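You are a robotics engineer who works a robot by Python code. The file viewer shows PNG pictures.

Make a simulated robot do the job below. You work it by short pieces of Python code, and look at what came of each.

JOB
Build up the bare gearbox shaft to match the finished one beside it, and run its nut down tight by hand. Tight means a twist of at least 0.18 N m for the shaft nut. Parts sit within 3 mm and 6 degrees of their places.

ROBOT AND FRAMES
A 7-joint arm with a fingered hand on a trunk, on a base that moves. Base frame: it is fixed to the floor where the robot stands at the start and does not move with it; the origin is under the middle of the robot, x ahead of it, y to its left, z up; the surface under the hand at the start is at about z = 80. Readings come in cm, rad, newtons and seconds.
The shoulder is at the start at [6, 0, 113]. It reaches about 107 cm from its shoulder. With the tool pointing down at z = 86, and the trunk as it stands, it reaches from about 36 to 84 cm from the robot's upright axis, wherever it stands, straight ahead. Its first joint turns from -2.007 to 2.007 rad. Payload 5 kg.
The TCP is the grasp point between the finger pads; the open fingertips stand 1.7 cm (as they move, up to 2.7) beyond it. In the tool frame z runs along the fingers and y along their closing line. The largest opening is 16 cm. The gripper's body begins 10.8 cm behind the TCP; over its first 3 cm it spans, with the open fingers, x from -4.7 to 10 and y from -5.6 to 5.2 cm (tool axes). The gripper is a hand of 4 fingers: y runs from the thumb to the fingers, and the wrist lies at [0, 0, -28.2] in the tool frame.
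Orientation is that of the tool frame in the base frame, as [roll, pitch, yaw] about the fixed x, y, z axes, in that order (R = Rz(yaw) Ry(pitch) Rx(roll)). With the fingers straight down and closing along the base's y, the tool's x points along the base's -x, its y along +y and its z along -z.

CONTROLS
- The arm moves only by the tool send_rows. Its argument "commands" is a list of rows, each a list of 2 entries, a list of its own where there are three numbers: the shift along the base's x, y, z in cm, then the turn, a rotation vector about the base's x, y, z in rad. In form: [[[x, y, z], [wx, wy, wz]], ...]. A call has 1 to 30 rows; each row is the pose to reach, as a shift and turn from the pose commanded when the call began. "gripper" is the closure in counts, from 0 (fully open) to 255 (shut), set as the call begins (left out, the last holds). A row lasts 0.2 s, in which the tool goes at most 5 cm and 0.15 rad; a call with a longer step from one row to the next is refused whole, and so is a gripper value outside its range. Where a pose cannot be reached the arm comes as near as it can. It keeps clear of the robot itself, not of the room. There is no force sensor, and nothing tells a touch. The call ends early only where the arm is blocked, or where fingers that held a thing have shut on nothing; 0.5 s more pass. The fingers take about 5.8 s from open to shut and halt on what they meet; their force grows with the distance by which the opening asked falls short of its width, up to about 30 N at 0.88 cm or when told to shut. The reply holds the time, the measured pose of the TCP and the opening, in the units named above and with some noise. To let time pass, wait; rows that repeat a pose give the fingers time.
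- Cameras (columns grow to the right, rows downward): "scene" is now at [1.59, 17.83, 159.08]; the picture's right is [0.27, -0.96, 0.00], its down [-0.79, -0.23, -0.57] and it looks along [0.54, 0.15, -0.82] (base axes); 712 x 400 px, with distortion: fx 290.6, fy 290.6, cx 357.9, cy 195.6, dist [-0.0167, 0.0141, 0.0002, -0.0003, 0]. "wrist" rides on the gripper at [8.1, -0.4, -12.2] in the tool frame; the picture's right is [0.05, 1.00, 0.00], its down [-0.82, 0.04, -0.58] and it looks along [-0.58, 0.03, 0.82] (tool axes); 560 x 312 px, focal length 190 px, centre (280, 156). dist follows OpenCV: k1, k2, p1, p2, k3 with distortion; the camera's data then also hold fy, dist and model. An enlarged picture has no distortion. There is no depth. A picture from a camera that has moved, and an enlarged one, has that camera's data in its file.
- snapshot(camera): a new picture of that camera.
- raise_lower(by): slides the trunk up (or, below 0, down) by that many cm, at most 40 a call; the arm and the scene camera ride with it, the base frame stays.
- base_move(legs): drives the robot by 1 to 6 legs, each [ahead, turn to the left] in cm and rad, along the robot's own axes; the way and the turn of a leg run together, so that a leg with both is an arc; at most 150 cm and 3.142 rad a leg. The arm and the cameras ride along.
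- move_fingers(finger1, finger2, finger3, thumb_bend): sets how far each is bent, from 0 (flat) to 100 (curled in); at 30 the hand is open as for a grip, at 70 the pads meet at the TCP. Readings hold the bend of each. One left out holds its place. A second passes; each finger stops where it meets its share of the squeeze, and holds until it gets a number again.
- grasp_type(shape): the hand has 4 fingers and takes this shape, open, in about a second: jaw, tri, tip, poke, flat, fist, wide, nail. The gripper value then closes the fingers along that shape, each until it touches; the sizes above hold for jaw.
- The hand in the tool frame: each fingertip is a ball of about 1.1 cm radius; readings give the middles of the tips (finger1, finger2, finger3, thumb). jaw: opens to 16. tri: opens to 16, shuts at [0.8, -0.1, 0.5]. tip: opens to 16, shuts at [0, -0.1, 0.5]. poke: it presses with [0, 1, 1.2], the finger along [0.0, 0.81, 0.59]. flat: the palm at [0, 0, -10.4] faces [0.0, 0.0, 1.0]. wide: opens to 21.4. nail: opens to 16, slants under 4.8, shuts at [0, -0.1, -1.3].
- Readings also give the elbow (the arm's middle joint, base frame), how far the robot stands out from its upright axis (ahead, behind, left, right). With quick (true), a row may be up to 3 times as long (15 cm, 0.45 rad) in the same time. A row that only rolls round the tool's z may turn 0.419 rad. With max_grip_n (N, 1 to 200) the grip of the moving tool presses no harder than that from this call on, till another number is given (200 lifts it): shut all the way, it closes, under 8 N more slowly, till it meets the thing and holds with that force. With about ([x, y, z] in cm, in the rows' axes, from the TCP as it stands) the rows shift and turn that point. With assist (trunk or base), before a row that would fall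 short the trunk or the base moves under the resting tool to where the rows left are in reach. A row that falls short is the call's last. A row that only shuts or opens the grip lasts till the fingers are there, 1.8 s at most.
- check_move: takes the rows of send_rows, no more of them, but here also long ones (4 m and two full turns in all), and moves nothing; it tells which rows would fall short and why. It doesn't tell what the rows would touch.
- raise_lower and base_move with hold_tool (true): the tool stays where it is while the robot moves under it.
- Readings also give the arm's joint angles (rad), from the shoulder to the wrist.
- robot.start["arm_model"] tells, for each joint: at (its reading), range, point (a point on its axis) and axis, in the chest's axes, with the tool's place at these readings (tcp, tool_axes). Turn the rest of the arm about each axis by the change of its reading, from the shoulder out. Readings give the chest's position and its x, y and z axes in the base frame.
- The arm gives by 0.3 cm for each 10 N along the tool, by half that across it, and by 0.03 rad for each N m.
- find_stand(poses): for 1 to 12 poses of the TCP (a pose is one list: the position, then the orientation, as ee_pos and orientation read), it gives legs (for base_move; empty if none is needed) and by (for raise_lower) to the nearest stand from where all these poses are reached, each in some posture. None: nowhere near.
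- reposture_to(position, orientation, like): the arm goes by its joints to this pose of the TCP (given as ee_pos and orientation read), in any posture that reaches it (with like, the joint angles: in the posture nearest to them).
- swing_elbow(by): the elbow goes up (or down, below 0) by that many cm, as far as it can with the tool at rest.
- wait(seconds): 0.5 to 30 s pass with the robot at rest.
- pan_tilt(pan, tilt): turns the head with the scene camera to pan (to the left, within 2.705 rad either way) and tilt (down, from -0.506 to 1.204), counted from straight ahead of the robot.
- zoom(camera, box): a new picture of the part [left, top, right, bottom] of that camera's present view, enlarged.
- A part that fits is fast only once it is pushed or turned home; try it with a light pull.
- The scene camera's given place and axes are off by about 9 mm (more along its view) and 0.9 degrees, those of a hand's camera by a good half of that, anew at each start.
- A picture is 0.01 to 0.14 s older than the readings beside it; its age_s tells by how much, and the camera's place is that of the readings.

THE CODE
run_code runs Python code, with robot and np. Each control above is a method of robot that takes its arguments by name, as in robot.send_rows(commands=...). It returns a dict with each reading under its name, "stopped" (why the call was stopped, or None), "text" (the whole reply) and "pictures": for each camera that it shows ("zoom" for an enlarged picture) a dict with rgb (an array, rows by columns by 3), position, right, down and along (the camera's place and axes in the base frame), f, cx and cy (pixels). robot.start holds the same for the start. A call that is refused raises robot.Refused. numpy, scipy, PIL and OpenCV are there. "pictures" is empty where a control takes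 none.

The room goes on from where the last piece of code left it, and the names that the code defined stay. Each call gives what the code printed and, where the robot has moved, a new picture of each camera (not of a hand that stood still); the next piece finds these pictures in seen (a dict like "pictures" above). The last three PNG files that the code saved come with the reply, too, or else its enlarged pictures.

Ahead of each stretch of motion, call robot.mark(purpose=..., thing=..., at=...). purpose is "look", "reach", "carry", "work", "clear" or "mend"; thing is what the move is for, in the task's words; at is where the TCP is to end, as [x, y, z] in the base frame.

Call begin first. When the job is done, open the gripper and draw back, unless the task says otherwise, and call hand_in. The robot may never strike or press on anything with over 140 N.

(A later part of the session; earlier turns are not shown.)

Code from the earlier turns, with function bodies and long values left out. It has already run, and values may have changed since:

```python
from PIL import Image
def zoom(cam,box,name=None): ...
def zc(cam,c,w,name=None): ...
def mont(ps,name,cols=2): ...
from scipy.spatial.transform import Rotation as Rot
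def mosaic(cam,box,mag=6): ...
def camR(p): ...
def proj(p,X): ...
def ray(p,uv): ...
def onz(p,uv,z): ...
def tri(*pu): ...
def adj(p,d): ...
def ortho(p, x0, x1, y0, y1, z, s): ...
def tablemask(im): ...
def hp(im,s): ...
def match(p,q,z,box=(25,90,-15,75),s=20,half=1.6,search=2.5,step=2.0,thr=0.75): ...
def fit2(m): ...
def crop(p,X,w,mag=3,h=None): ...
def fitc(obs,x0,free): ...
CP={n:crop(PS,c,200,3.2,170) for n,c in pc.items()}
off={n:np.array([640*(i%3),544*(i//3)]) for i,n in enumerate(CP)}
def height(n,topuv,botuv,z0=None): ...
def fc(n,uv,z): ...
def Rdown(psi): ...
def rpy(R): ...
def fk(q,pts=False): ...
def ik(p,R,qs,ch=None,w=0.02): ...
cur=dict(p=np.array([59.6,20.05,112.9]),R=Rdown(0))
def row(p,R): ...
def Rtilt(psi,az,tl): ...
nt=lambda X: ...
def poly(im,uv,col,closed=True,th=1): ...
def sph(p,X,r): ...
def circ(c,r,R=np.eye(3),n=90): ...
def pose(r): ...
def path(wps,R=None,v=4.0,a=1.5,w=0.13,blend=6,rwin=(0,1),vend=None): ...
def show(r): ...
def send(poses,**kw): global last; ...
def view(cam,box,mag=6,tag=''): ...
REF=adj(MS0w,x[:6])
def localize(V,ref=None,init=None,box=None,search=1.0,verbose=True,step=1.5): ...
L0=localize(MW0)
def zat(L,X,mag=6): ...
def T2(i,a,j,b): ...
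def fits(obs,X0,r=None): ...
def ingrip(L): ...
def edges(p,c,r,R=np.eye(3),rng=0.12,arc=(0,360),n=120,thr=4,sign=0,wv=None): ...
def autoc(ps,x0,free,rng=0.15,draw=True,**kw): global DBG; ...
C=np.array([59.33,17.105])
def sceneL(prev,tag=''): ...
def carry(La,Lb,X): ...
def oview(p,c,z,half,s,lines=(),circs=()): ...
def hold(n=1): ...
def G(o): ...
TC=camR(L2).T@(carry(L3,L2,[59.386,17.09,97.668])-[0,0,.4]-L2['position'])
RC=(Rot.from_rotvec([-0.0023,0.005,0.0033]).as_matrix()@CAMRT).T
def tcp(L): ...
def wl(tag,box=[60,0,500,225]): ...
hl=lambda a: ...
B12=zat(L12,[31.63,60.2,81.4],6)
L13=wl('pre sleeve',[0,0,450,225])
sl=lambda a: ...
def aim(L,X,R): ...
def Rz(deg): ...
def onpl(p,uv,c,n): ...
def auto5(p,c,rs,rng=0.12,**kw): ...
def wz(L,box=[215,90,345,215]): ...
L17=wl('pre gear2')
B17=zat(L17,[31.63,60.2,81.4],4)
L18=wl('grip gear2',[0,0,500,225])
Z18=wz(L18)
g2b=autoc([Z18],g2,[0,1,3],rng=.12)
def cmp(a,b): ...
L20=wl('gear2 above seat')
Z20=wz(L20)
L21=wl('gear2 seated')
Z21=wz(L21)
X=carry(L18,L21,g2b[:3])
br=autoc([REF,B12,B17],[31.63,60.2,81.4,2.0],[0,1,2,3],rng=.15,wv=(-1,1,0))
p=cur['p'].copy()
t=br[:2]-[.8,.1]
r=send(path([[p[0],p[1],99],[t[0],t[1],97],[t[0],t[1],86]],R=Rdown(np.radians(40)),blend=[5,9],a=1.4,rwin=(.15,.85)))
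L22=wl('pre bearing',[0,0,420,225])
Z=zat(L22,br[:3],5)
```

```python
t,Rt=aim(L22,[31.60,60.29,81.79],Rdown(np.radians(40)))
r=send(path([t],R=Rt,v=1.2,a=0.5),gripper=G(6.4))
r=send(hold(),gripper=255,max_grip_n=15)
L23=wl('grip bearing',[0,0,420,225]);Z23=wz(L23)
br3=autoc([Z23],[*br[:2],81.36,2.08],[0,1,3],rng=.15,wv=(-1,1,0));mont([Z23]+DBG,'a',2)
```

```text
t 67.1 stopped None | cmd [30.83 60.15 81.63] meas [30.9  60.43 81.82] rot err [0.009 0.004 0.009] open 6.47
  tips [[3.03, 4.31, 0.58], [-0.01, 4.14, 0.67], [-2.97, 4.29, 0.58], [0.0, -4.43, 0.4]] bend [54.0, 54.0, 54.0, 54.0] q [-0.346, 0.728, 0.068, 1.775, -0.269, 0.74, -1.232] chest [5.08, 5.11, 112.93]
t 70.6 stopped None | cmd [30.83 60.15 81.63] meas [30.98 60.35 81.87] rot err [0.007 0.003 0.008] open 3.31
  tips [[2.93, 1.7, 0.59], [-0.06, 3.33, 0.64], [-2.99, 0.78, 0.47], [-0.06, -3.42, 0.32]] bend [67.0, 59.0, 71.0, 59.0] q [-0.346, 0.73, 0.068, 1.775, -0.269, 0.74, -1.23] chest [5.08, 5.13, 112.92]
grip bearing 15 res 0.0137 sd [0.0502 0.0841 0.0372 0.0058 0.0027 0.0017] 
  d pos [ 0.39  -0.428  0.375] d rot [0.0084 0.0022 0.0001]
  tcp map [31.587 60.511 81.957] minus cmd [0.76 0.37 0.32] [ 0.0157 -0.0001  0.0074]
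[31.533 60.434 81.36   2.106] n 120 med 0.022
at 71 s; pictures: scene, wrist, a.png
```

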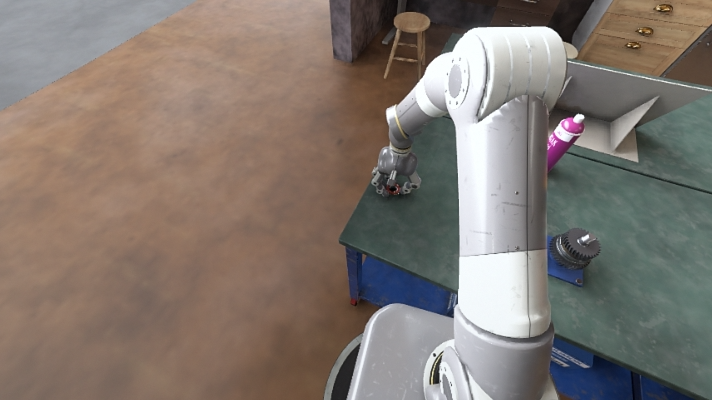

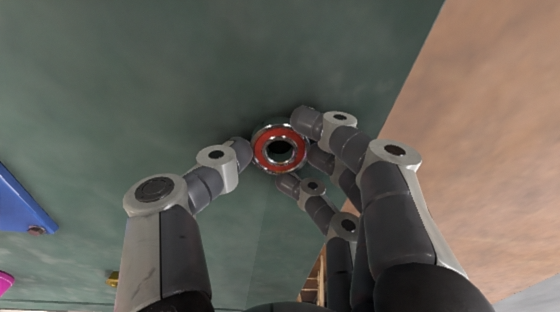

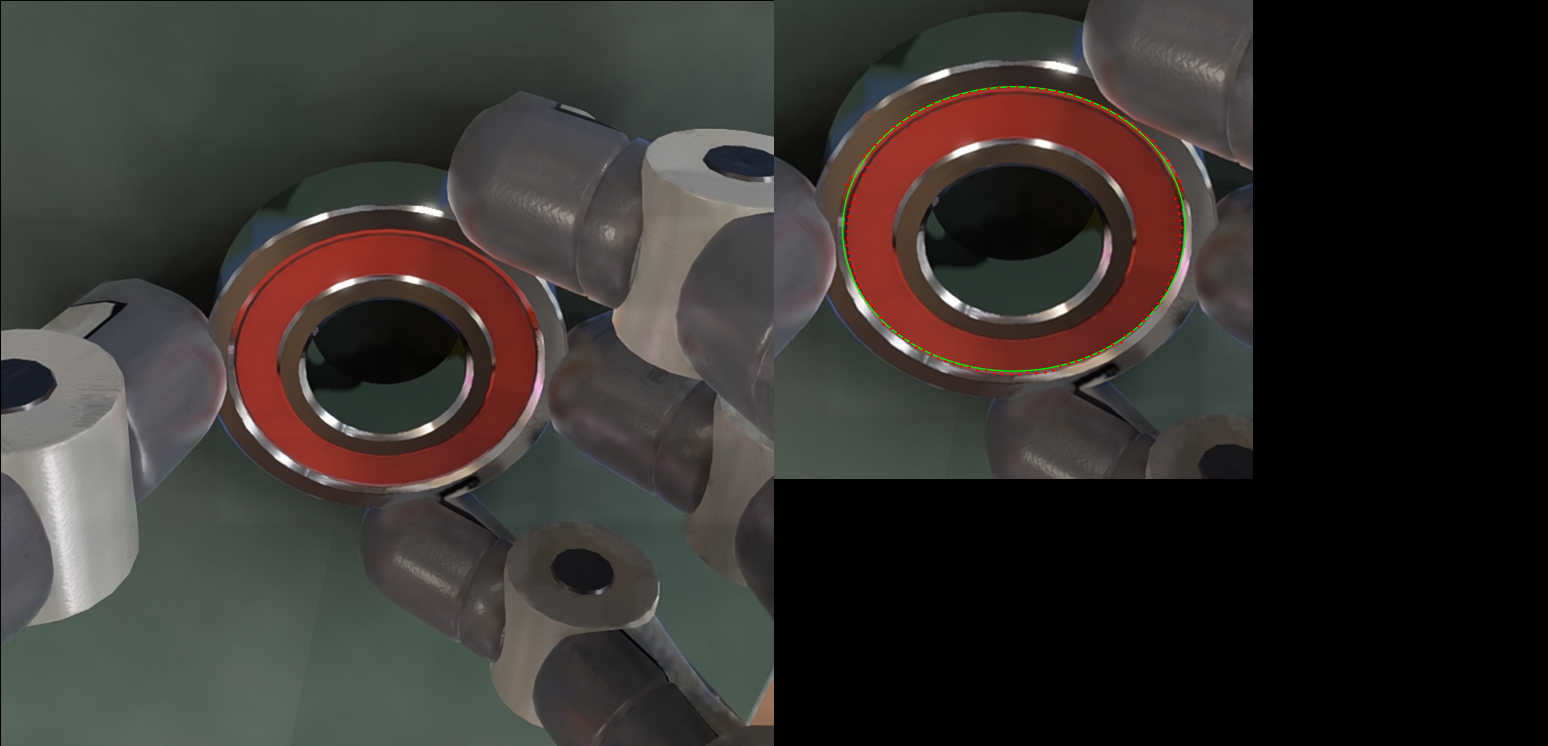

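```python
robot.mark(purpose='carry',thing='bearing',at=[58.8,16.95,93.2])
r=send(path([cur['p']+[0,0,2.0]],v=.8,a=.5))
L24=wl('bearing lifted',[0,0,420,225]);Z24=wz(L24)
mont([cmp(Z23,Z24)],'a',1)
```

```text
t 71.8 stopped None | cmd [30.83 60.15 83.63] meas [30.99 60.08 83.69] rot err [ 0.004 -0.001  0.007] open 3.24
  tips [[2.93, 1.7, 0.59], [-0.06, 3.33, 0.64], [-2.99, 0.78, 0.47], [0.02, -3.39, 0.35]] bend [67.0, 59.0, 71.0, 59.0] q [-0.363, 0.693, 0.045, 1.782, -0.255, 0.775, -1.26] chest [5.08, 5.15, 112.91]
bearing lifted 30 res 0.0143 sd [0.0199 0.032  0.0168 0.0016 0.0009 0.0005] 
  d pos [ 0.421 -0.42   0.177] d rot [ 0.002   0.0043 -0.0015]
  tcp map [31.684 60.298 83.743] minus cmd [0.86 0.15 0.11] [ 0.0062 -0.0002  0.0068]
at 72 s; pictures: scene, wrist, a.png
```

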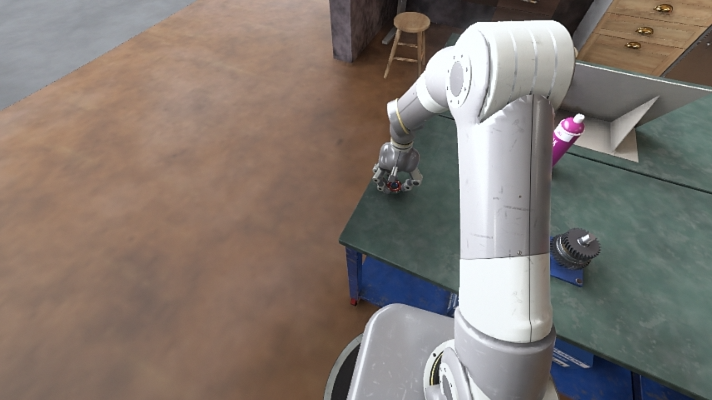

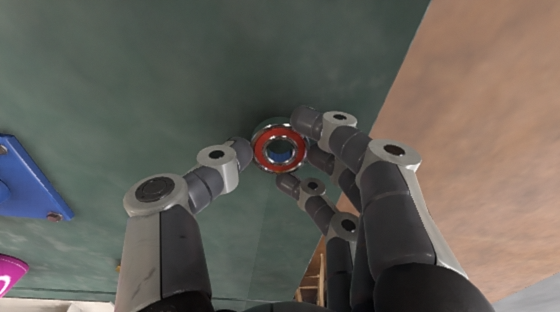

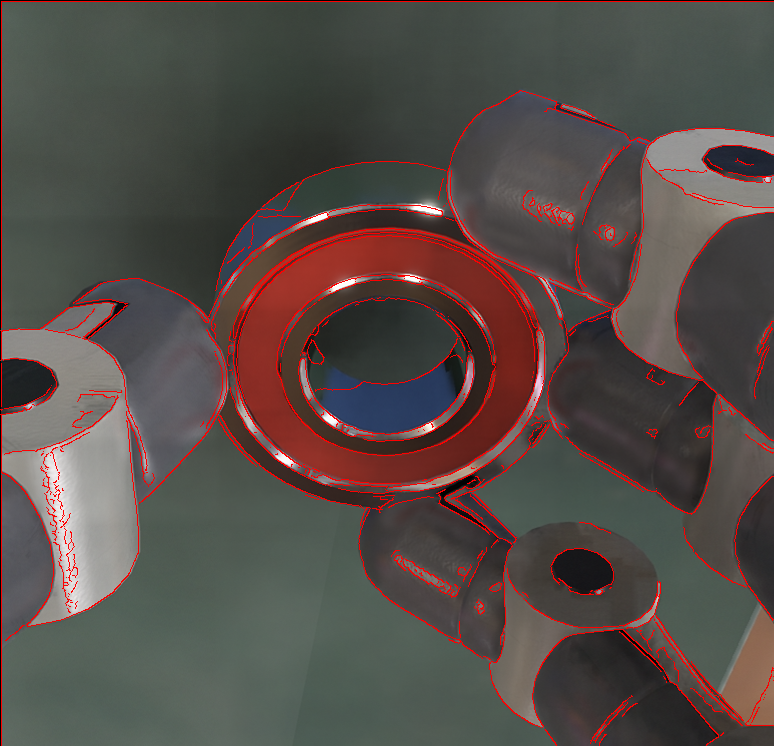

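```python
Rg=Rot.from_rotvec([0.009,0.002,0.008]).as_matrix()@cur['R'] # the tool's map orientation at the grip
EB=Rot.from_rotvec([0.003,-0.003,0.003]).as_matrix()
p=cur['p'].copy();Rgoal=EB.T@Rz(-35)@Rg
r=send(path([[p[0],p[1],98.8],[58.8,16.95,99.2],[58.8,16.95,96.9]],R=Rgoal,blend=[12,2],a=1.2,rwin=(.15,.85)))
L25=wl('bearing over shaft');Z25=wz(L25)
X=carry(L23,L25,br3[:3]);print(X,Rot.from_matrix(tcp(L25)[1]@Rg.T@Rz(35)).as_rotvec())
cc=crop(Z25,X,420,2.4,400);Image.fromarray(cc['rgb']).save('b.png')
mont([cmp(Z23,Z25)],'a',1)
```

```text
t 76.0 stopped None | cmd [58.8  16.95 96.9 ] meas [58.92 16.87 96.98] rot err [ 0.001 -0.002  0.005] open 3.23
  tips [[2.93, 1.7, 0.59], [-0.06, 3.33, 0.64], [-3.06, 0.8, 0.58], [0.02, -3.39, 0.35]] bend [67.0, 59.0, 71.0, 59.0] q [0.37, 0.379, -0.298, 1.916, -0.122, 1.007, -1.902] chest [5.11, 5.12, 112.97]
bearing over shaft 231 res 0.0096 sd [0.0053 0.0077 0.0024 0.0002 0.0001 0.0001] 
  d pos [-0.109 -0.091  0.201] d rot [ 0.0015  0.003  -0.0006]
  tcp map [59.385 17.071 97.01 ] minus cmd [0.59 0.12 0.11] [ 0.0036 -0.0041  0.0056]
[59.2944 17.0361 96.4136] [ 0.0006 -0.0011  0.0026]
at 76 s; pictures: scene, wrist, b.png, a.png
```

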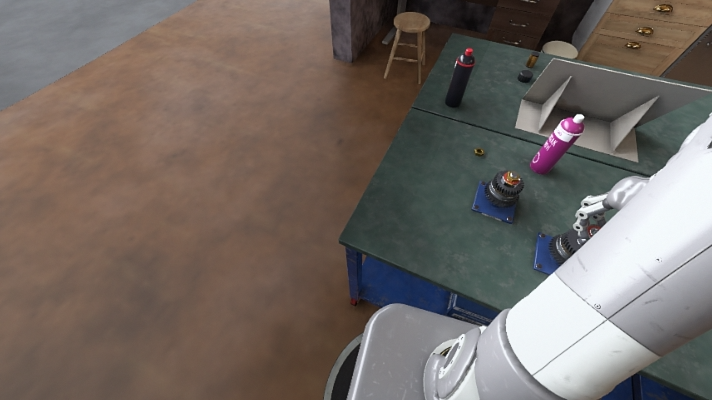

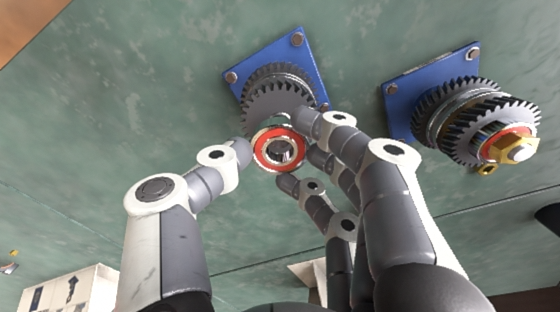

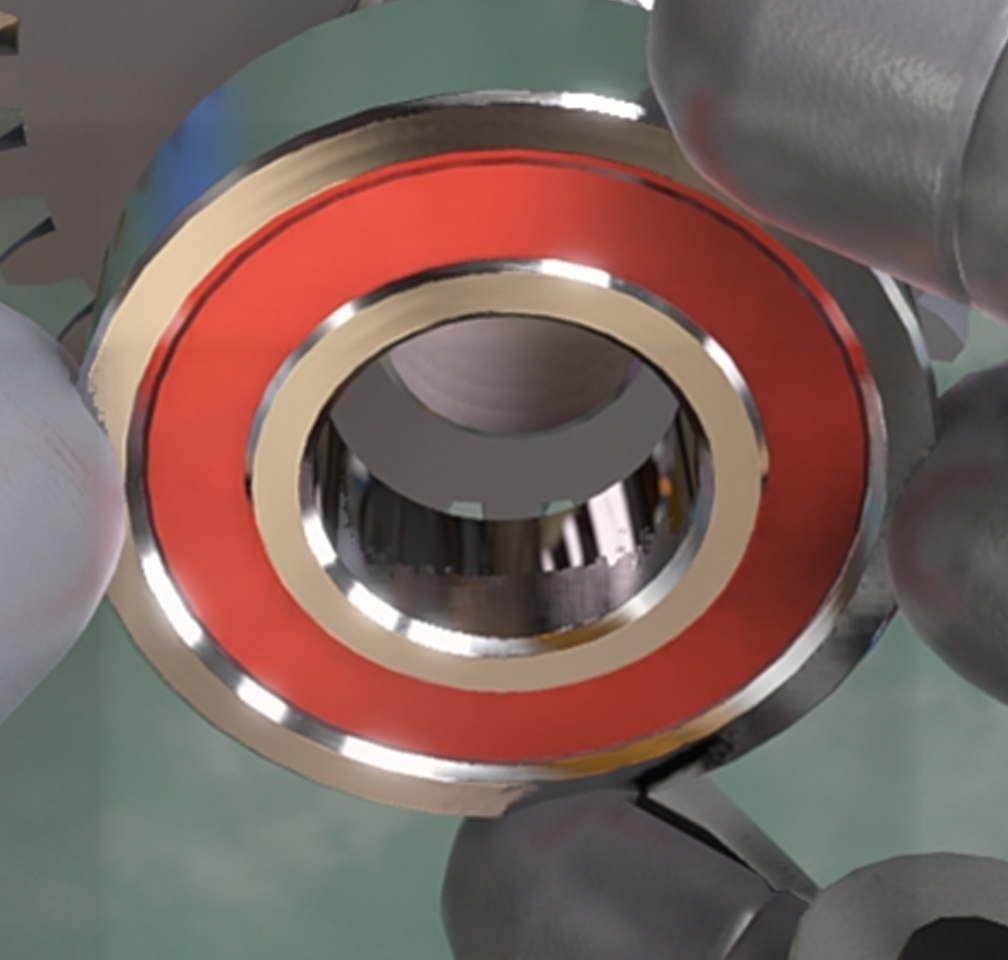

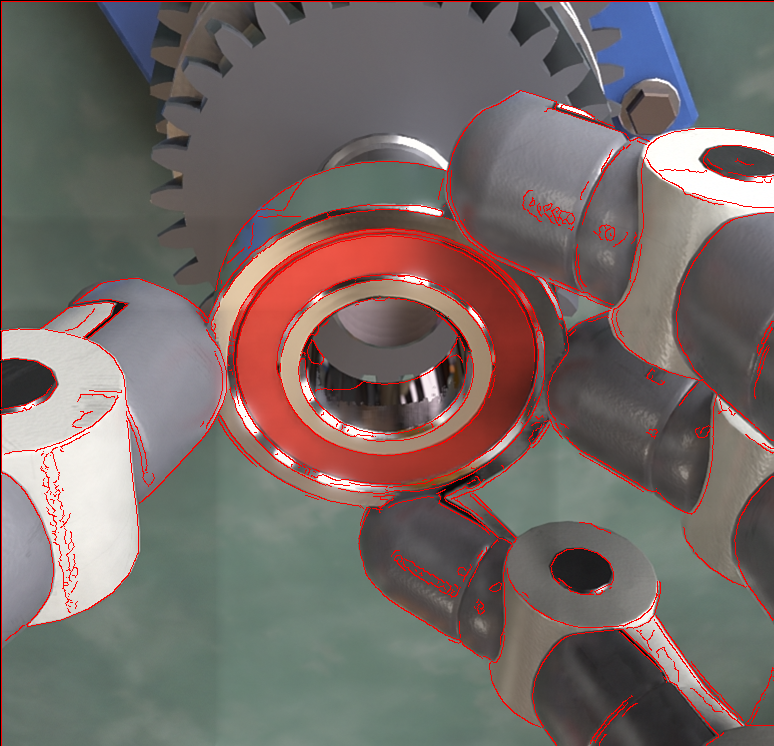

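```python
b0=autoc([Z,B12,B17],[31.63,60.31,81.43,1.2],[0,1,3],rng=.07);D=list(DBG)
b1=autoc([Z25],[*X[:2],X[2]+.07,1.2],[0,1,3],rng=.07);D+=DBG
mont(D,'b',4)
dxy=np.array([59.335,17.09])-b1[:2];print(dxy);assert np.abs(dxy).max()<.15
r=send(path([[*(cur['p'][:2]+dxy),94.95]],v=.8,a=.5))
L26=wl('bearing above seat');Z26=wz(L26)
X=carry(L25,L26,b1[:3]);print(X)
st=autoc([Z26],[*C,94.62,.8],[0,1,3],rng=.08)
mont([cmp(Z23,Z26)],'a',1)
```

```text
[31.675 60.357 81.43   1.186] n 355 med 0.007
[59.336 17.044 96.484  1.19 ] n 120 med 0.006
[-0.001   0.0457]
t 77.0 stopped None | cmd [58.8  17.   94.95] meas [59.06 17.06 94.87] rot err [ 0.001 -0.002  0.005] open 3.23
  tips [[2.93, 1.7, 0.59], [-0.06, 3.33, 0.64], [-3.06, 0.8, 0.58], [0.02, -3.39, 0.35]] bend [67.0, 59.0, 71.0, 59.0] q [0.377, 0.412, -0.29, 1.927, -0.094, 0.956, -1.895] chest [5.13, 5.14, 112.97]
bearing above seat 212 res 0.0094 sd [0.0056 0.0085 0.0024 0.0002 0.0001 0.0001] 
  d pos [-0.026 -0.037  0.21 ] d rot [ 0.0032  0.0038 -0.0016]
  tcp map [59.473 17.173 94.967] minus cmd [0.67 0.18 0.02] [ 0.0028 -0.0029  0.0055]
[59.4231 17.1461 94.4409]
[59.362 17.092 94.62   0.824] n 115 med 0.009
at 77 s; pictures: scene, wrist, b.png, a.png
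```

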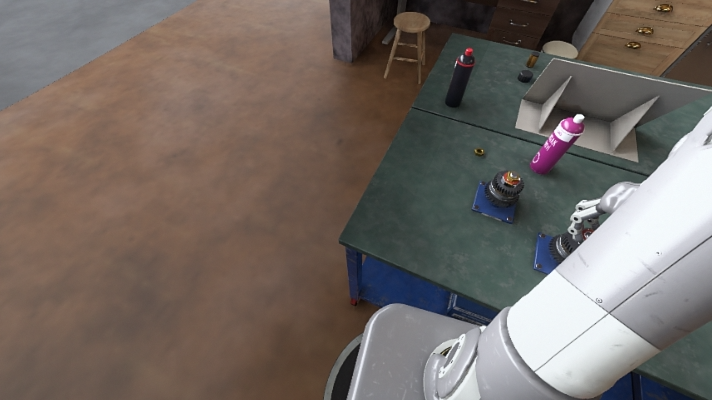

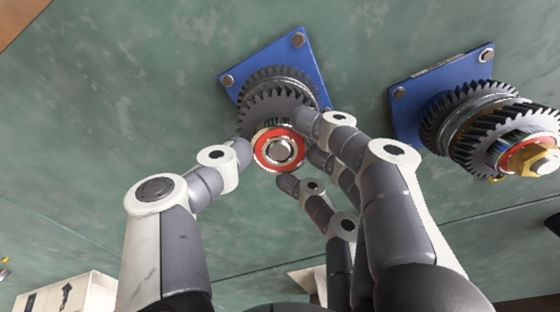

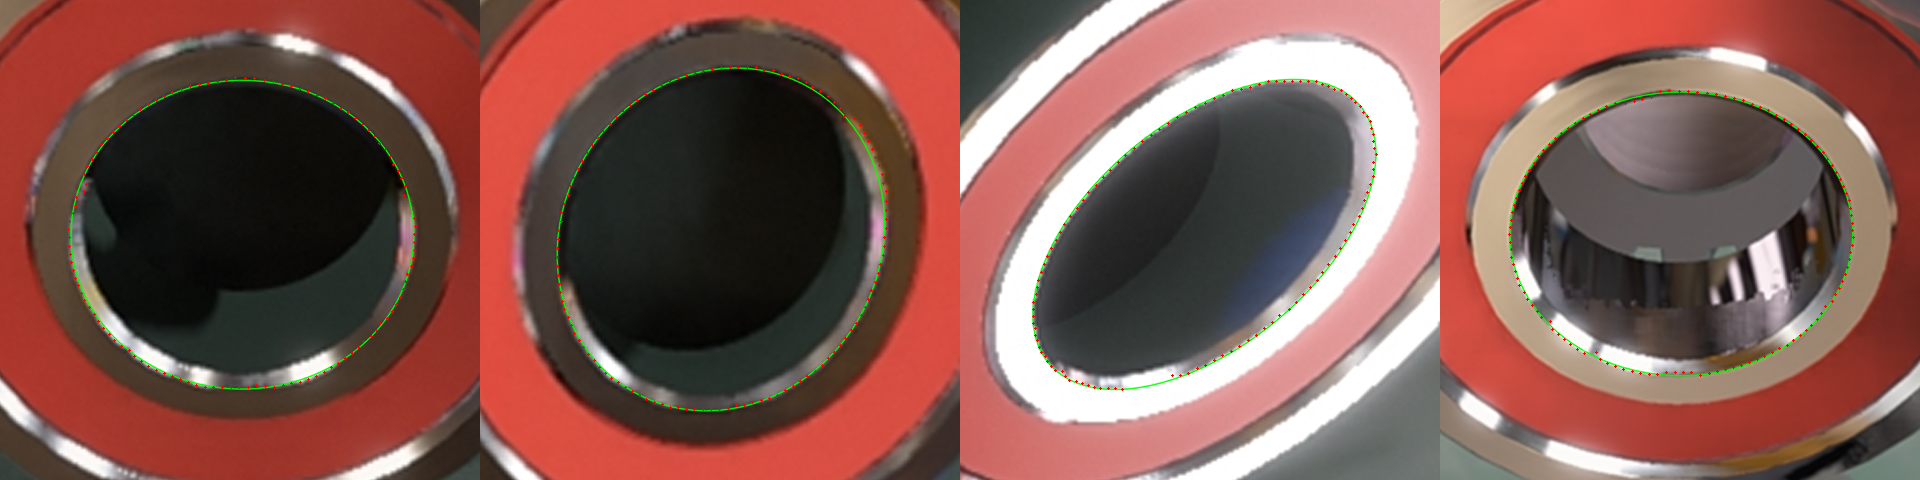

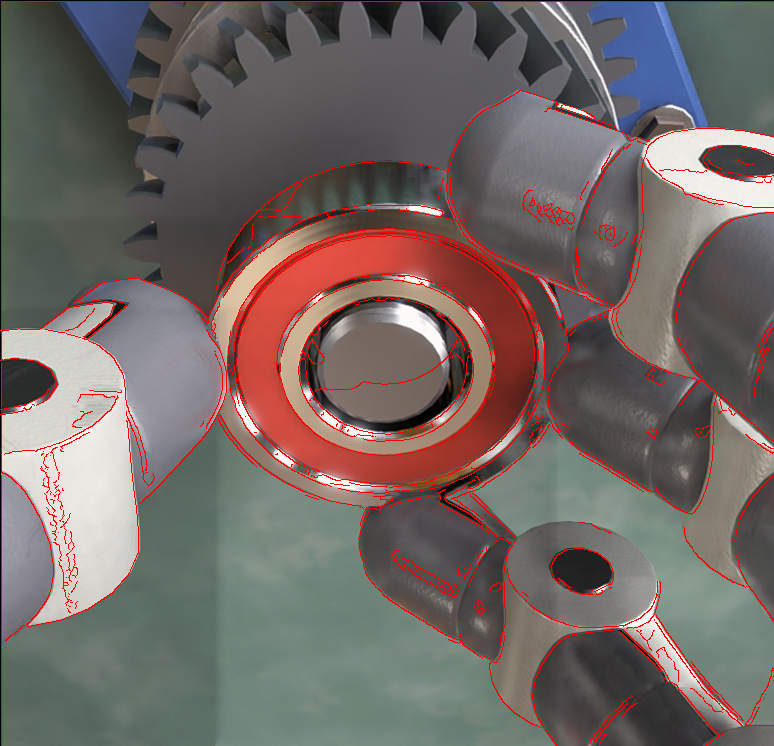

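```python
xy=cur['p'][:2]+[-0.08,-0.055]
r=send([(np.r_[xy,z_],cur['R']) for z_ in (94.8,94.55,94.25,93.9,93.55,93.25)])
L27=wl('bearing seated');Z27=wz(L27)
X=carry(L25,L27,b1[:3]);print(X)
mont([cmp(Z23,Z27)],'a',1)
```

```text
t 78.6 stopped None | cmd [58.72 16.94 93.25] meas [59.04 16.83 93.26] rot err [ 0.002 -0.006  0.004] open 3.18
  tips [[2.93, 1.7, 0.59], [-0.06, 3.33, 0.64], [-3.06, 0.8, 0.58], [0.02, -3.39, 0.35]] bend [67.0, 59.0, 71.0, 59.0] q [0.386, 0.436, -0.281, 1.941, -0.07, 0.909, -1.894] chest [5.12, 5.14, 112.97]
bearing seated 188 res 0.0101 sd [0.0057 0.0089 0.0026 0.0003 0.0001 0.0001] 
  d pos [ 0.101 -0.008  0.16 ] d rot [0.0024 0.0042 0.0008]
  tcp map [59.377 17.107 93.331] minus cmd [0.66 0.17 0.08] [ 0.0038 -0.0044  0.0058]
[59.3283 17.0801 92.8044]
at 79 s; pictures: scene, wrist, a.png
```

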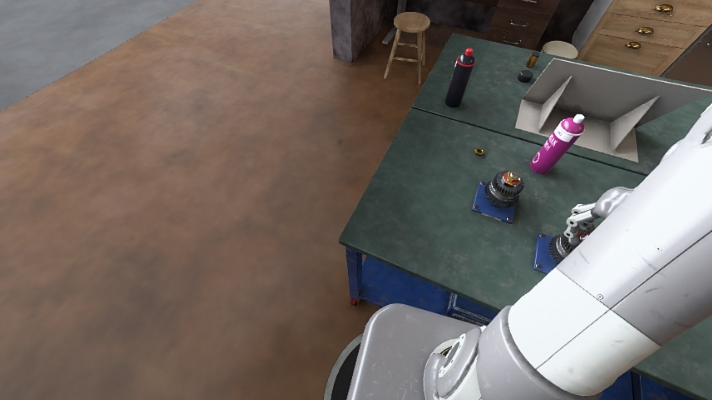

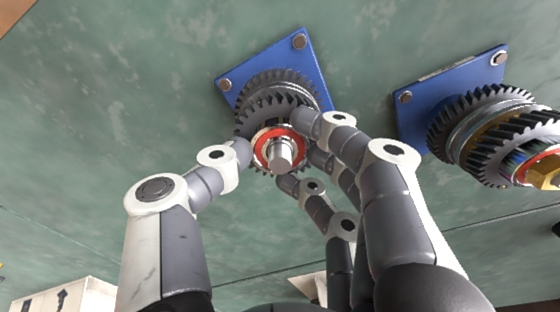

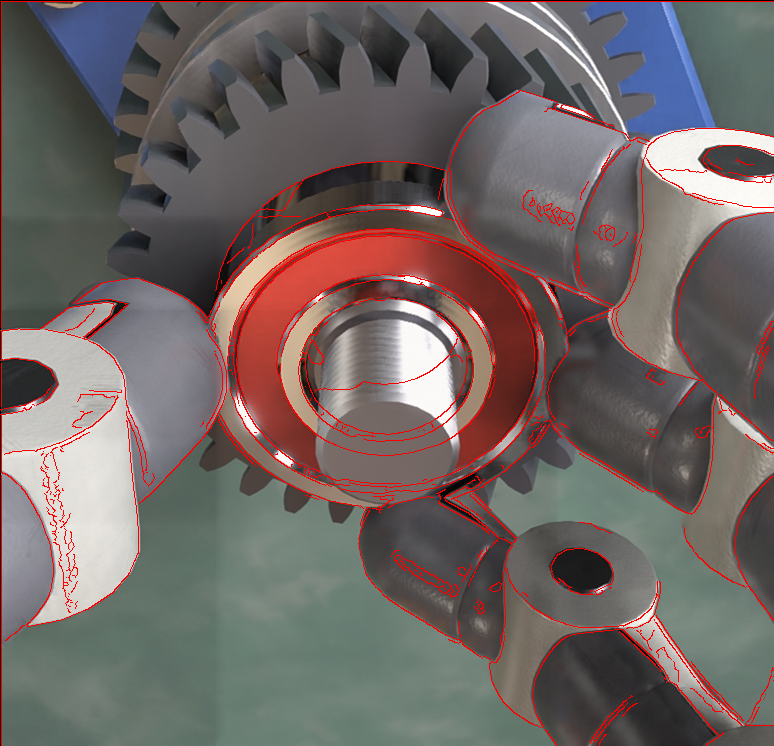

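```python
nb=autoc([REF,L0],[67.85,58.75,81.3,1.0],[0,1,2,3],rng=.15);D=list(DBG)
def hexview(p,c,z,a,R=1.732,half=2.4,s=100):
    A=oview(p,c,z,half,s,(),[1.0]);t=np.radians(a+60*np.arange(6))
    poly(A,np.stack([(half-R*np.sin(t))*s,(half-R*np.cos(t))*s],1),(255,0,0));return A
Xc=onz(CP['nut'],np.array([(1505,820),(1540,753),(1622,737),(1683,782),(1654,850),(1565,866)])-off['nut'],81.25);d=Xc-Xc.mean(0);print(np.degrees(np.arctan2(d[:,1],d[:,0]))%60,Xc.mean(0))
mont(D+[hexview(p,nb,nb[2]-.07,56) for p in(REF,L0,L13,L17)],'a',3)
```

```text
[67.861 58.804 81.247  0.908] n 240 med 0.005
[ 2.3418 59.244   4.6884  2.686   0.6295  3.2552] [67.8345 58.7766 81.25  ]
at 79 s; pictures: a.png
```

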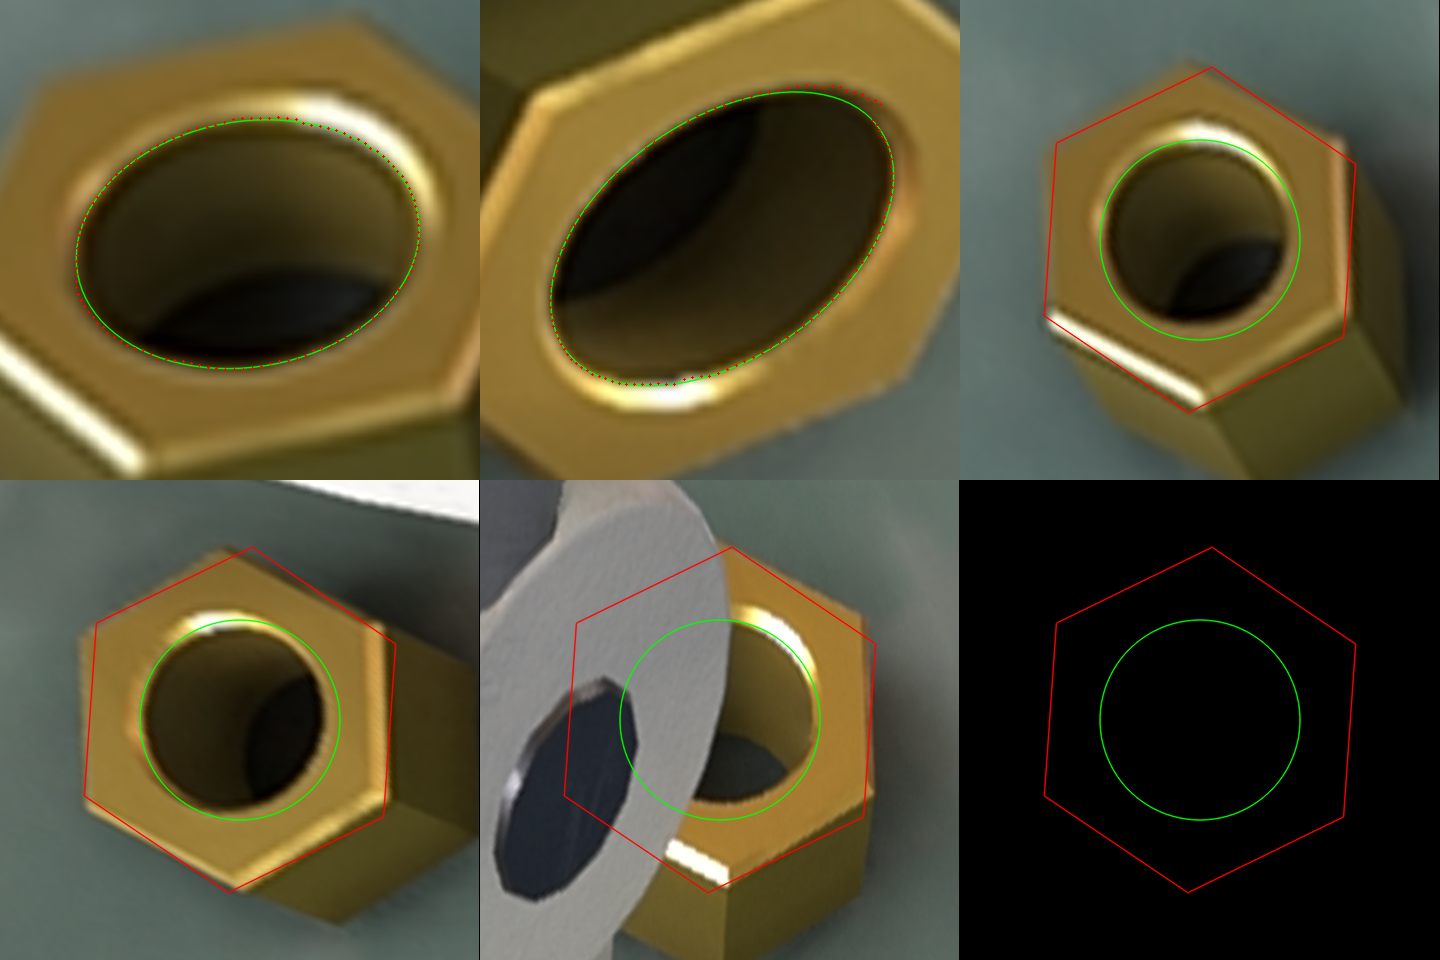

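```python
TC=TC+RC@np.array([-0.09,-0.06,0])
robot.mark(purpose='clear',thing='bearing',at=[58.7,16.95,97.5])
r=send(hold(),gripper=G(6.2));assert r['opening']>5.4
r=send(path([[58.72,16.94,97.5]],v=3,a=1.5))
robot.mark(purpose='reach',thing='shaft nut',at=[67.0,58.9,81.8])
r=robot.grasp_type(shape='tip');last=r;show(r)
ps=path([[60.5,27,99.5],[65.5,55,99],[67.0,58.85,91],[67.0,58.85,85.5]],R=Rdown(np.radians(62.2)),blend=[5,6,3],a=1.4,rwin=(.1,.85))
c=robot.check_move(commands=[row(*p) for p in ps]);print(len(ps),c['text']);assert c['text'].startswith('every')
r=send(ps,gripper=G(4.5))
L28=wl('pre nut',[0,0,560,225]);Z28=zat(L28,nb[:3],6)
mont([hexview(Z28,nb,81.25,2.5)],'a',1)
```

```text
t 80.1 stopped None | cmd [58.72 16.94 93.25] meas [58.72 16.92 93.3 ] rot err [ 0.002 -0.003  0.005] open 6.46
  tips [[2.97, 4.22, 0.6], [0.0, 4.38, 0.6], [-3.06, 4.26, 0.56], [-0.03, -4.54, 0.39]] bend [54.0, 53.0, 54.0, 54.0] q [0.386, 0.435, -0.281, 1.944, -0.07, 0.908, -1.892] chest [5.11, 5.13, 112.97]
t 81.2 stopped None | cmd [58.72 16.94 97.5 ] meas [58.88 16.91 97.6 ] rot err [ 0.003 -0.003  0.003] open 6.4
  tips [[2.98, 4.2, 0.59], [0.03, 4.16, 0.61], [-3.05, 4.11, 0.71], [-0.03, -4.54, 0.39]] bend [54.0, 54.0, 54.0, 54.0] q [0.375, 0.367, -0.293, 1.916, -0.134, 1.018, -1.899] chest [5.1, 5.13, 112.97]
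t 82.1 stopped None | cmd [58.72 16.94 97.5 ] meas [58.89 16.91 97.56] rot err [ 0.002 -0.002  0.004] open 15.95
  tips [[3.02, 12.23, -1.32], [0.0, 8.88, 0.72], [-3.07, 12.27, -1.31], [-0.02, -8.87, 0.52]] bend [4.0, 30.0, 4.0, 31.0] q [0.375, 0.368, -0.293, 1.915, -0.134, 1.019, -1.901] chest [5.11, 5.13, 112.97]
15 every row is in reach
fingertips at the last pose, as now bent (base frame): [[55.0, 61.9, 86.9], [59.3, 63.0, 84.8], [57.7, 67.2, 86.9], [75.0, 54.8, 85.0]]
t 85.6 stopped None | cmd [67.   58.85 85.5 ] meas [67.21 58.84 85.31] rot err [0.003 0.004 0.004] open 4.67
  tips [[3.0, 11.86, -1.03], [0.02, 3.36, 0.52], [-3.05, 12.35, -1.28], [-0.03, -3.57, 0.4]] bend [5.0, 59.0, 2.0, 58.0] q [0.07, 1.22, 0.007, 0.681, -0.428, 1.475, -2.379] chest [5.1, 5.13, 112.94]
pre nut 104 res 0.0089 sd [0.0152 0.0207 0.0071 0.0009 0.0007 0.0004] 
  d pos [ 0.399 -0.73   0.294] d rot [-0.0002  0.0049 -0.0024]
  tcp map [67.886 58.824 85.422] minus cmd [ 0.89 -0.03 -0.08] [0.0047 0.0063 0.0042]
at 86 s; pictures: scene, wrist, a.png
```

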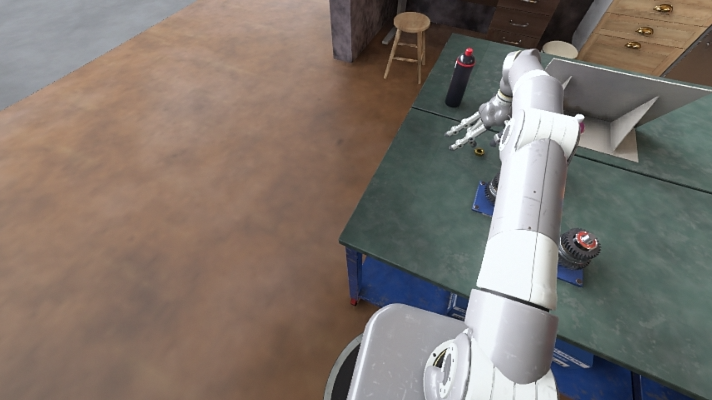

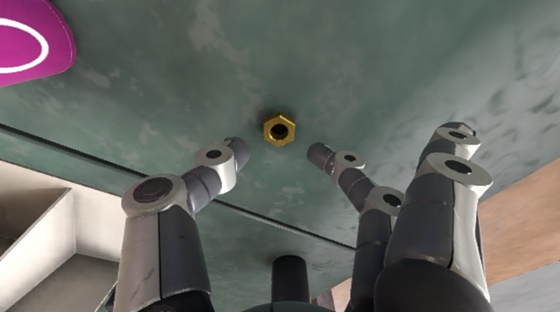

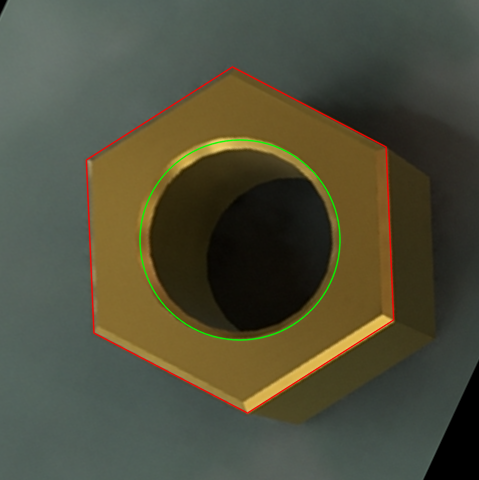

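```python
t,Rt=aim(L28,[67.87,58.80,81.80],Rdown(np.radians(62.5)))
r=send(path([t],R=Rt,v=1.2,a=0.5),gripper=G(3.9))
r=send(hold(),gripper=255,max_grip_n=10)
L29=wl('grip nut',[0,0,560,225]);Z29=wz(L29,[235,120,328,190])
mont([hexview(Z29,nb,81.25,2.5),Z29],'a',2)
```

```text
t 86.9 stopped None | cmd [66.98 58.83 81.88] meas [67.21 58.8  81.96] rot err [0.    0.005 0.004] open 4.01
  tips [[2.99, 12.38, -1.42], [-0.01, 3.12, 0.72], [-2.97, 12.24, -1.2], [-0.02, -3.21, 0.4]] bend [1.0, 60.0, 3.0, 60.0] q [0.068, 1.26, 0.01, 0.689, -0.417, 1.41, -2.347] chest [5.1, 5.15, 112.94]
t 88.4 stopped None | cmd [66.98 58.83 81.88] meas [67.22 58.79 81.94] rot err [0.001 0.005 0.004] open 2.46
  tips [[2.94, 10.66, 0.01], [-0.04, 2.16, 0.61], [-3.08, 10.73, -0.12], [-0.06, -2.59, 0.42]] bend [16.0, 64.0, 15.0, 63.0] q [0.068, 1.26, 0.01, 0.689, -0.415, 1.408, -2.347] chest [5.11, 5.15, 112.94]
grip nut 64 res 0.008 sd [0.0119 0.023  0.0094 0.0012 0.0006 0.0004] 
  d pos [ 0.372 -0.633  0.255] d rot [-0.0021  0.0039 -0.0019]
  tcp map [67.866 58.769 81.992] minus cmd [ 0.88 -0.06  0.11] [0.0045 0.005  0.0029]
at 88 s; pictures: scene, wrist, a.png
```

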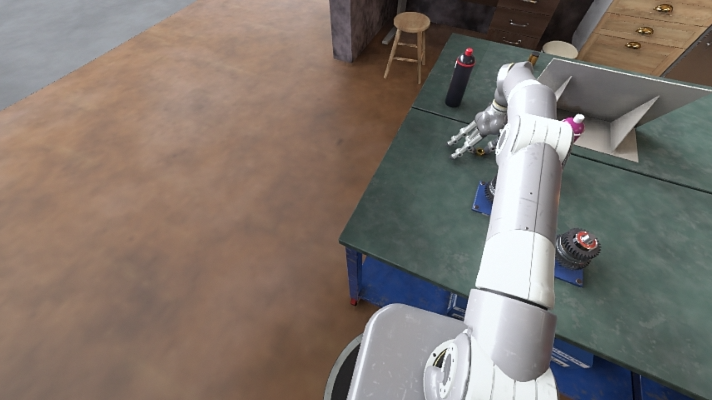

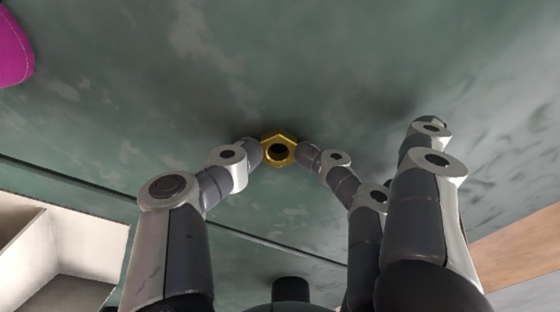

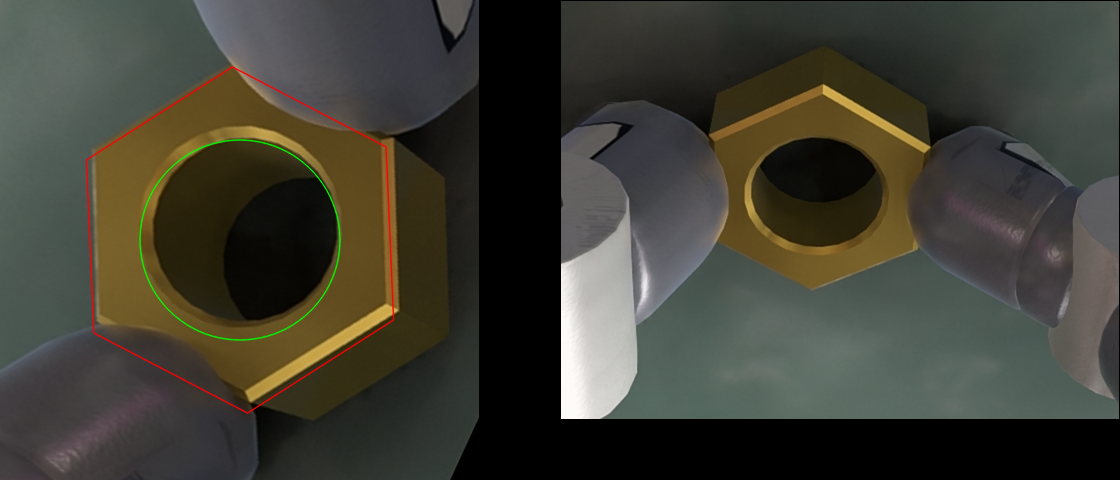

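```python
nut0=np.array([67.965,58.765,81.33])
robot.mark(purpose='carry',thing='shaft nut',at=[58.7,17.0,96.5])
r=send(path([cur['p']+[0,0,2.0]],v=.8,a=.5))
L30=wl('nut lifted',[0,0,560,225]);Z30=wz(L30,[235,120,328,190])
mont([cmp(Z29,Z30)],'a',1)
```

```text
t 89.5 stopped None | cmd [66.98 58.83 83.88] meas [67.17 58.77 83.9 ] rot err [0.003 0.005 0.004] open 2.46
  tips [[2.97, 10.26, 0.13], [-0.04, 2.16, 0.61], [-2.94, 10.28, 0.19], [-0.06, -2.59, 0.42]] bend [18.0, 64.0, 18.0, 63.0] q [0.066, 1.234, 0.009, 0.691, -0.424, 1.442, -2.361] chest [5.11, 5.15, 112.94]
nut lifted 82 res 0.0079 sd [0.0148 0.0203 0.0077 0.0009 0.0007 0.0004] 
  d pos [ 0.516 -0.669  0.219] d rot [ 0.0008  0.004  -0.0023]
  tcp map [67.899 58.833 83.998] minus cmd [0.91 0.01 0.12] [0.0058 0.0045 0.0039]
at 90 s; pictures: scene, wrist, a.png
```

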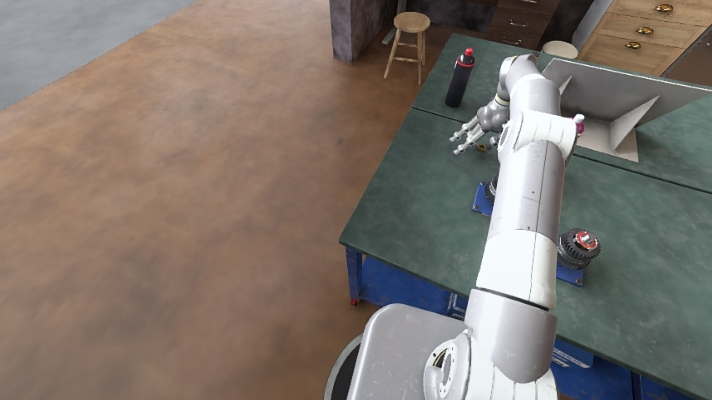

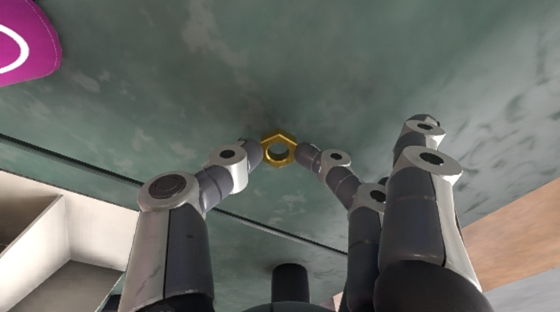

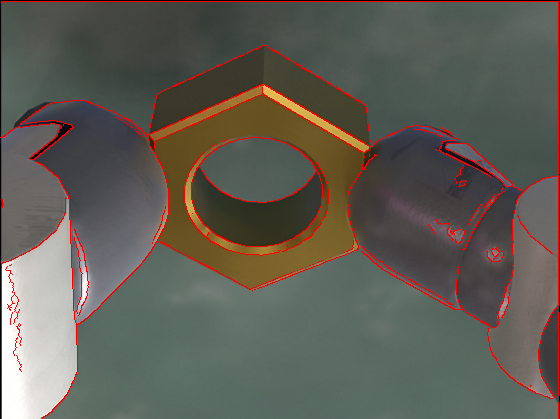

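```python
p=cur['p'].copy();Rgoal=EB.T@Rz(-10)@tcp(L29)[1]
ps=path([[p[0],p[1],91],[65,54,99.5],[58.55,17.06,99.3],[58.55,17.06,96.9]],R=Rgoal,blend=[3,5,2],a=1.0,v=3.6,rwin=(.2,.85))
c=robot.check_move(commands=[row(*p) for p in ps]);print(len(ps),c['text']);assert c['text'].startswith('every')
r=send(ps);print(r.get("joints allow a turn about the tool's z of"))
L31=wl('nut over shaft',[40,0,520,225]);Z31=wz(L31,[235,120,328,190])
X=carry(L29,L31,nut0);print(X,Rot.from_matrix(camR(L31)@camR(L29).T@Rz(10)).as_rotvec())
n1=autoc([Z31],[*X,1.0],[0,1,3],rng=.06)
mont([cmp(Z29,Z31),hexview(Z31,X,X[2]-.08,-7.5),DBG[0]],'a',3)
```

```text
19 every row is in reach
fingertips at the last pose, as now bent (base frame): [[48.7, 21.0, 96.8], [57.0, 18.5, 96.3], [52.4, 25.8, 96.8], [60.8, 15.5, 96.5]]
t 93.7 stopped None | cmd [58.55 17.06 96.9 ] meas [58.89 17.19 96.88] rot err [ 0.004  0.006 -0.   ] open 2.46
  tips [[2.98, 10.26, 0.18], [-0.04, 2.16, 0.61], [-3.03, 10.3, 0.17], [-0.06, -2.59, 0.42]] bend [19.0, 64.0, 18.0, 63.0] q [0.531, 0.37, -0.103, 1.909, -0.223, 1.018, -2.639] chest [5.13, 5.14, 112.95]
[6.283, -0.524]
nut over shaft 276 res 0.0085 sd [0.0082 0.0111 0.0054 0.0003 0.0002 0.0001] 
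  d pos [ 0.239 -0.646  0.117] d rot [ 0.0014  0.0059 -0.0019]
  tcp map [59.317 17.171 96.974] minus cmd [0.77 0.11 0.07] [0.0047 0.0056 0.0012]
[59.4088 17.1501 96.311 ] [ 0.0017  0.0086 -0.0018]
[59.441 17.123 96.311  0.975] n 105 med 0.008
at 94 s; pictures: scene, wrist, a.png
```

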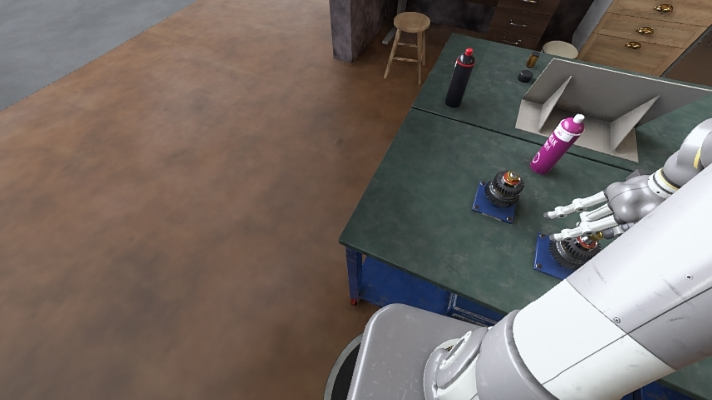

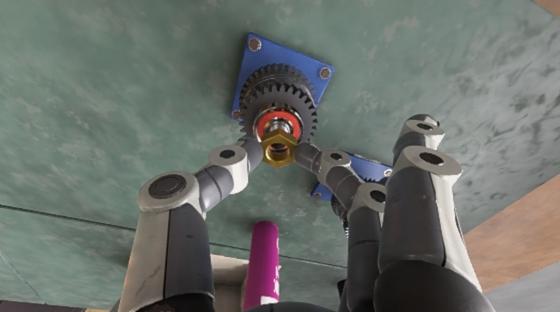

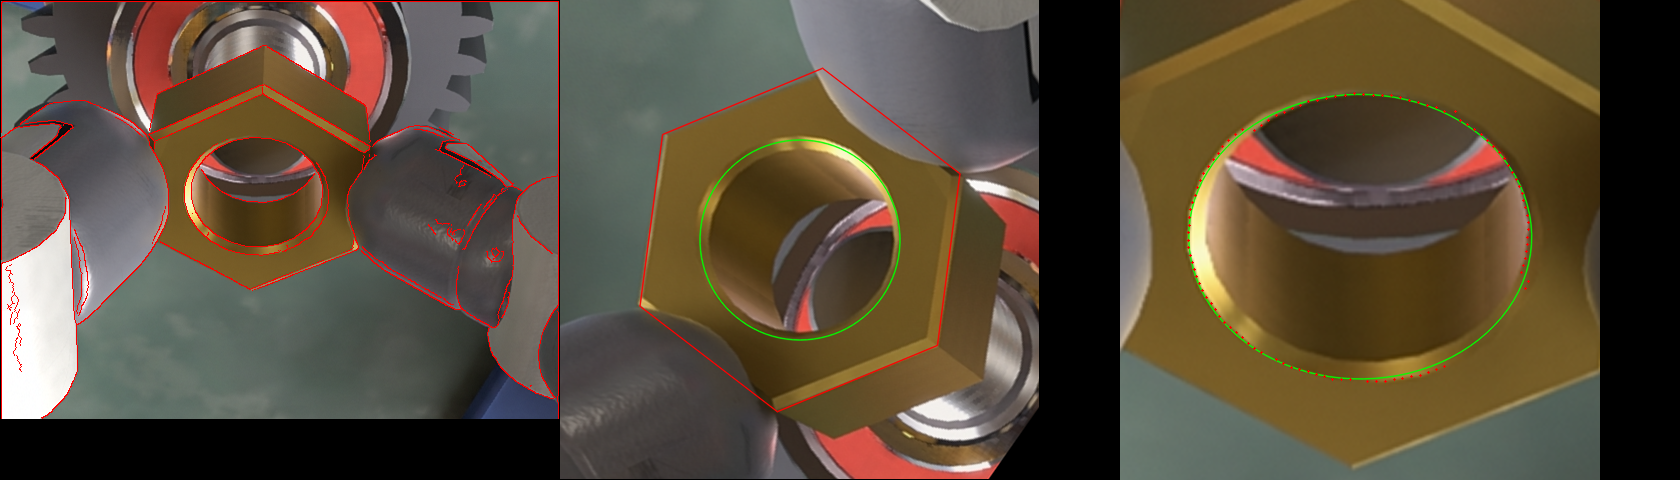

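```python
Rn=Rot.from_rotvec([-0.0017,-0.007,0]).as_matrix()@cur['R'];xy=cur['p'][:2]+[-0.07,-0.06]
r=send([(np.r_[xy,z_],Rn) for z_ in (96.7,96.45,96.25)])
def nutchk(tag):
    L=wl(tag,[40,0,520,225]);Z=wz(L,[235,120,328,190]);X=carry(L29,L,nut0)
    Rr=camR(L)@camR(L29).T;print('  nut if unshifted',X.round(3),'axis',Rr[:,2].round(3),'yaw',np.degrees(np.arctan2(Rr[1,0],Rr[0,0])).round(1)+2.5)
    return L,Z,X
L32,Z32,X=nutchk('nut on thread')
mont([cmp(Z29,Z32)],'a',1)
```

```text
t 94.6 stopped None | cmd [58.48 17.   96.25] meas [58.71 17.13 96.16] rot err [ 0.     0.002 -0.   ] open 2.46
  tips [[2.98, 10.26, 0.18], [-0.04, 2.16, 0.61], [-3.03, 10.3, 0.17], [-0.06, -2.59, 0.42]] bend [19.0, 64.0, 18.0, 63.0] q [0.527, 0.374, -0.103, 1.925, -0.22, 0.986, -2.623] chest [5.11, 5.13, 112.95]
nut on thread 272 res 0.0077 sd [0.0079 0.0105 0.0052 0.0002 0.0002 0.0001] 
  d pos [ 0.306 -0.456  0.198] d rot [ 0.0005  0.0058 -0.002 ]
  tcp map [59.201 17.133 96.319] minus cmd [0.72 0.13 0.07] [0.0015 0.0044 0.0019]
  nut if unshifted [59.298 17.109 95.658] axis [0.    0.003 1.   ] yaw -7.6
at 95 s; pictures: scene, wrist, a.png
```

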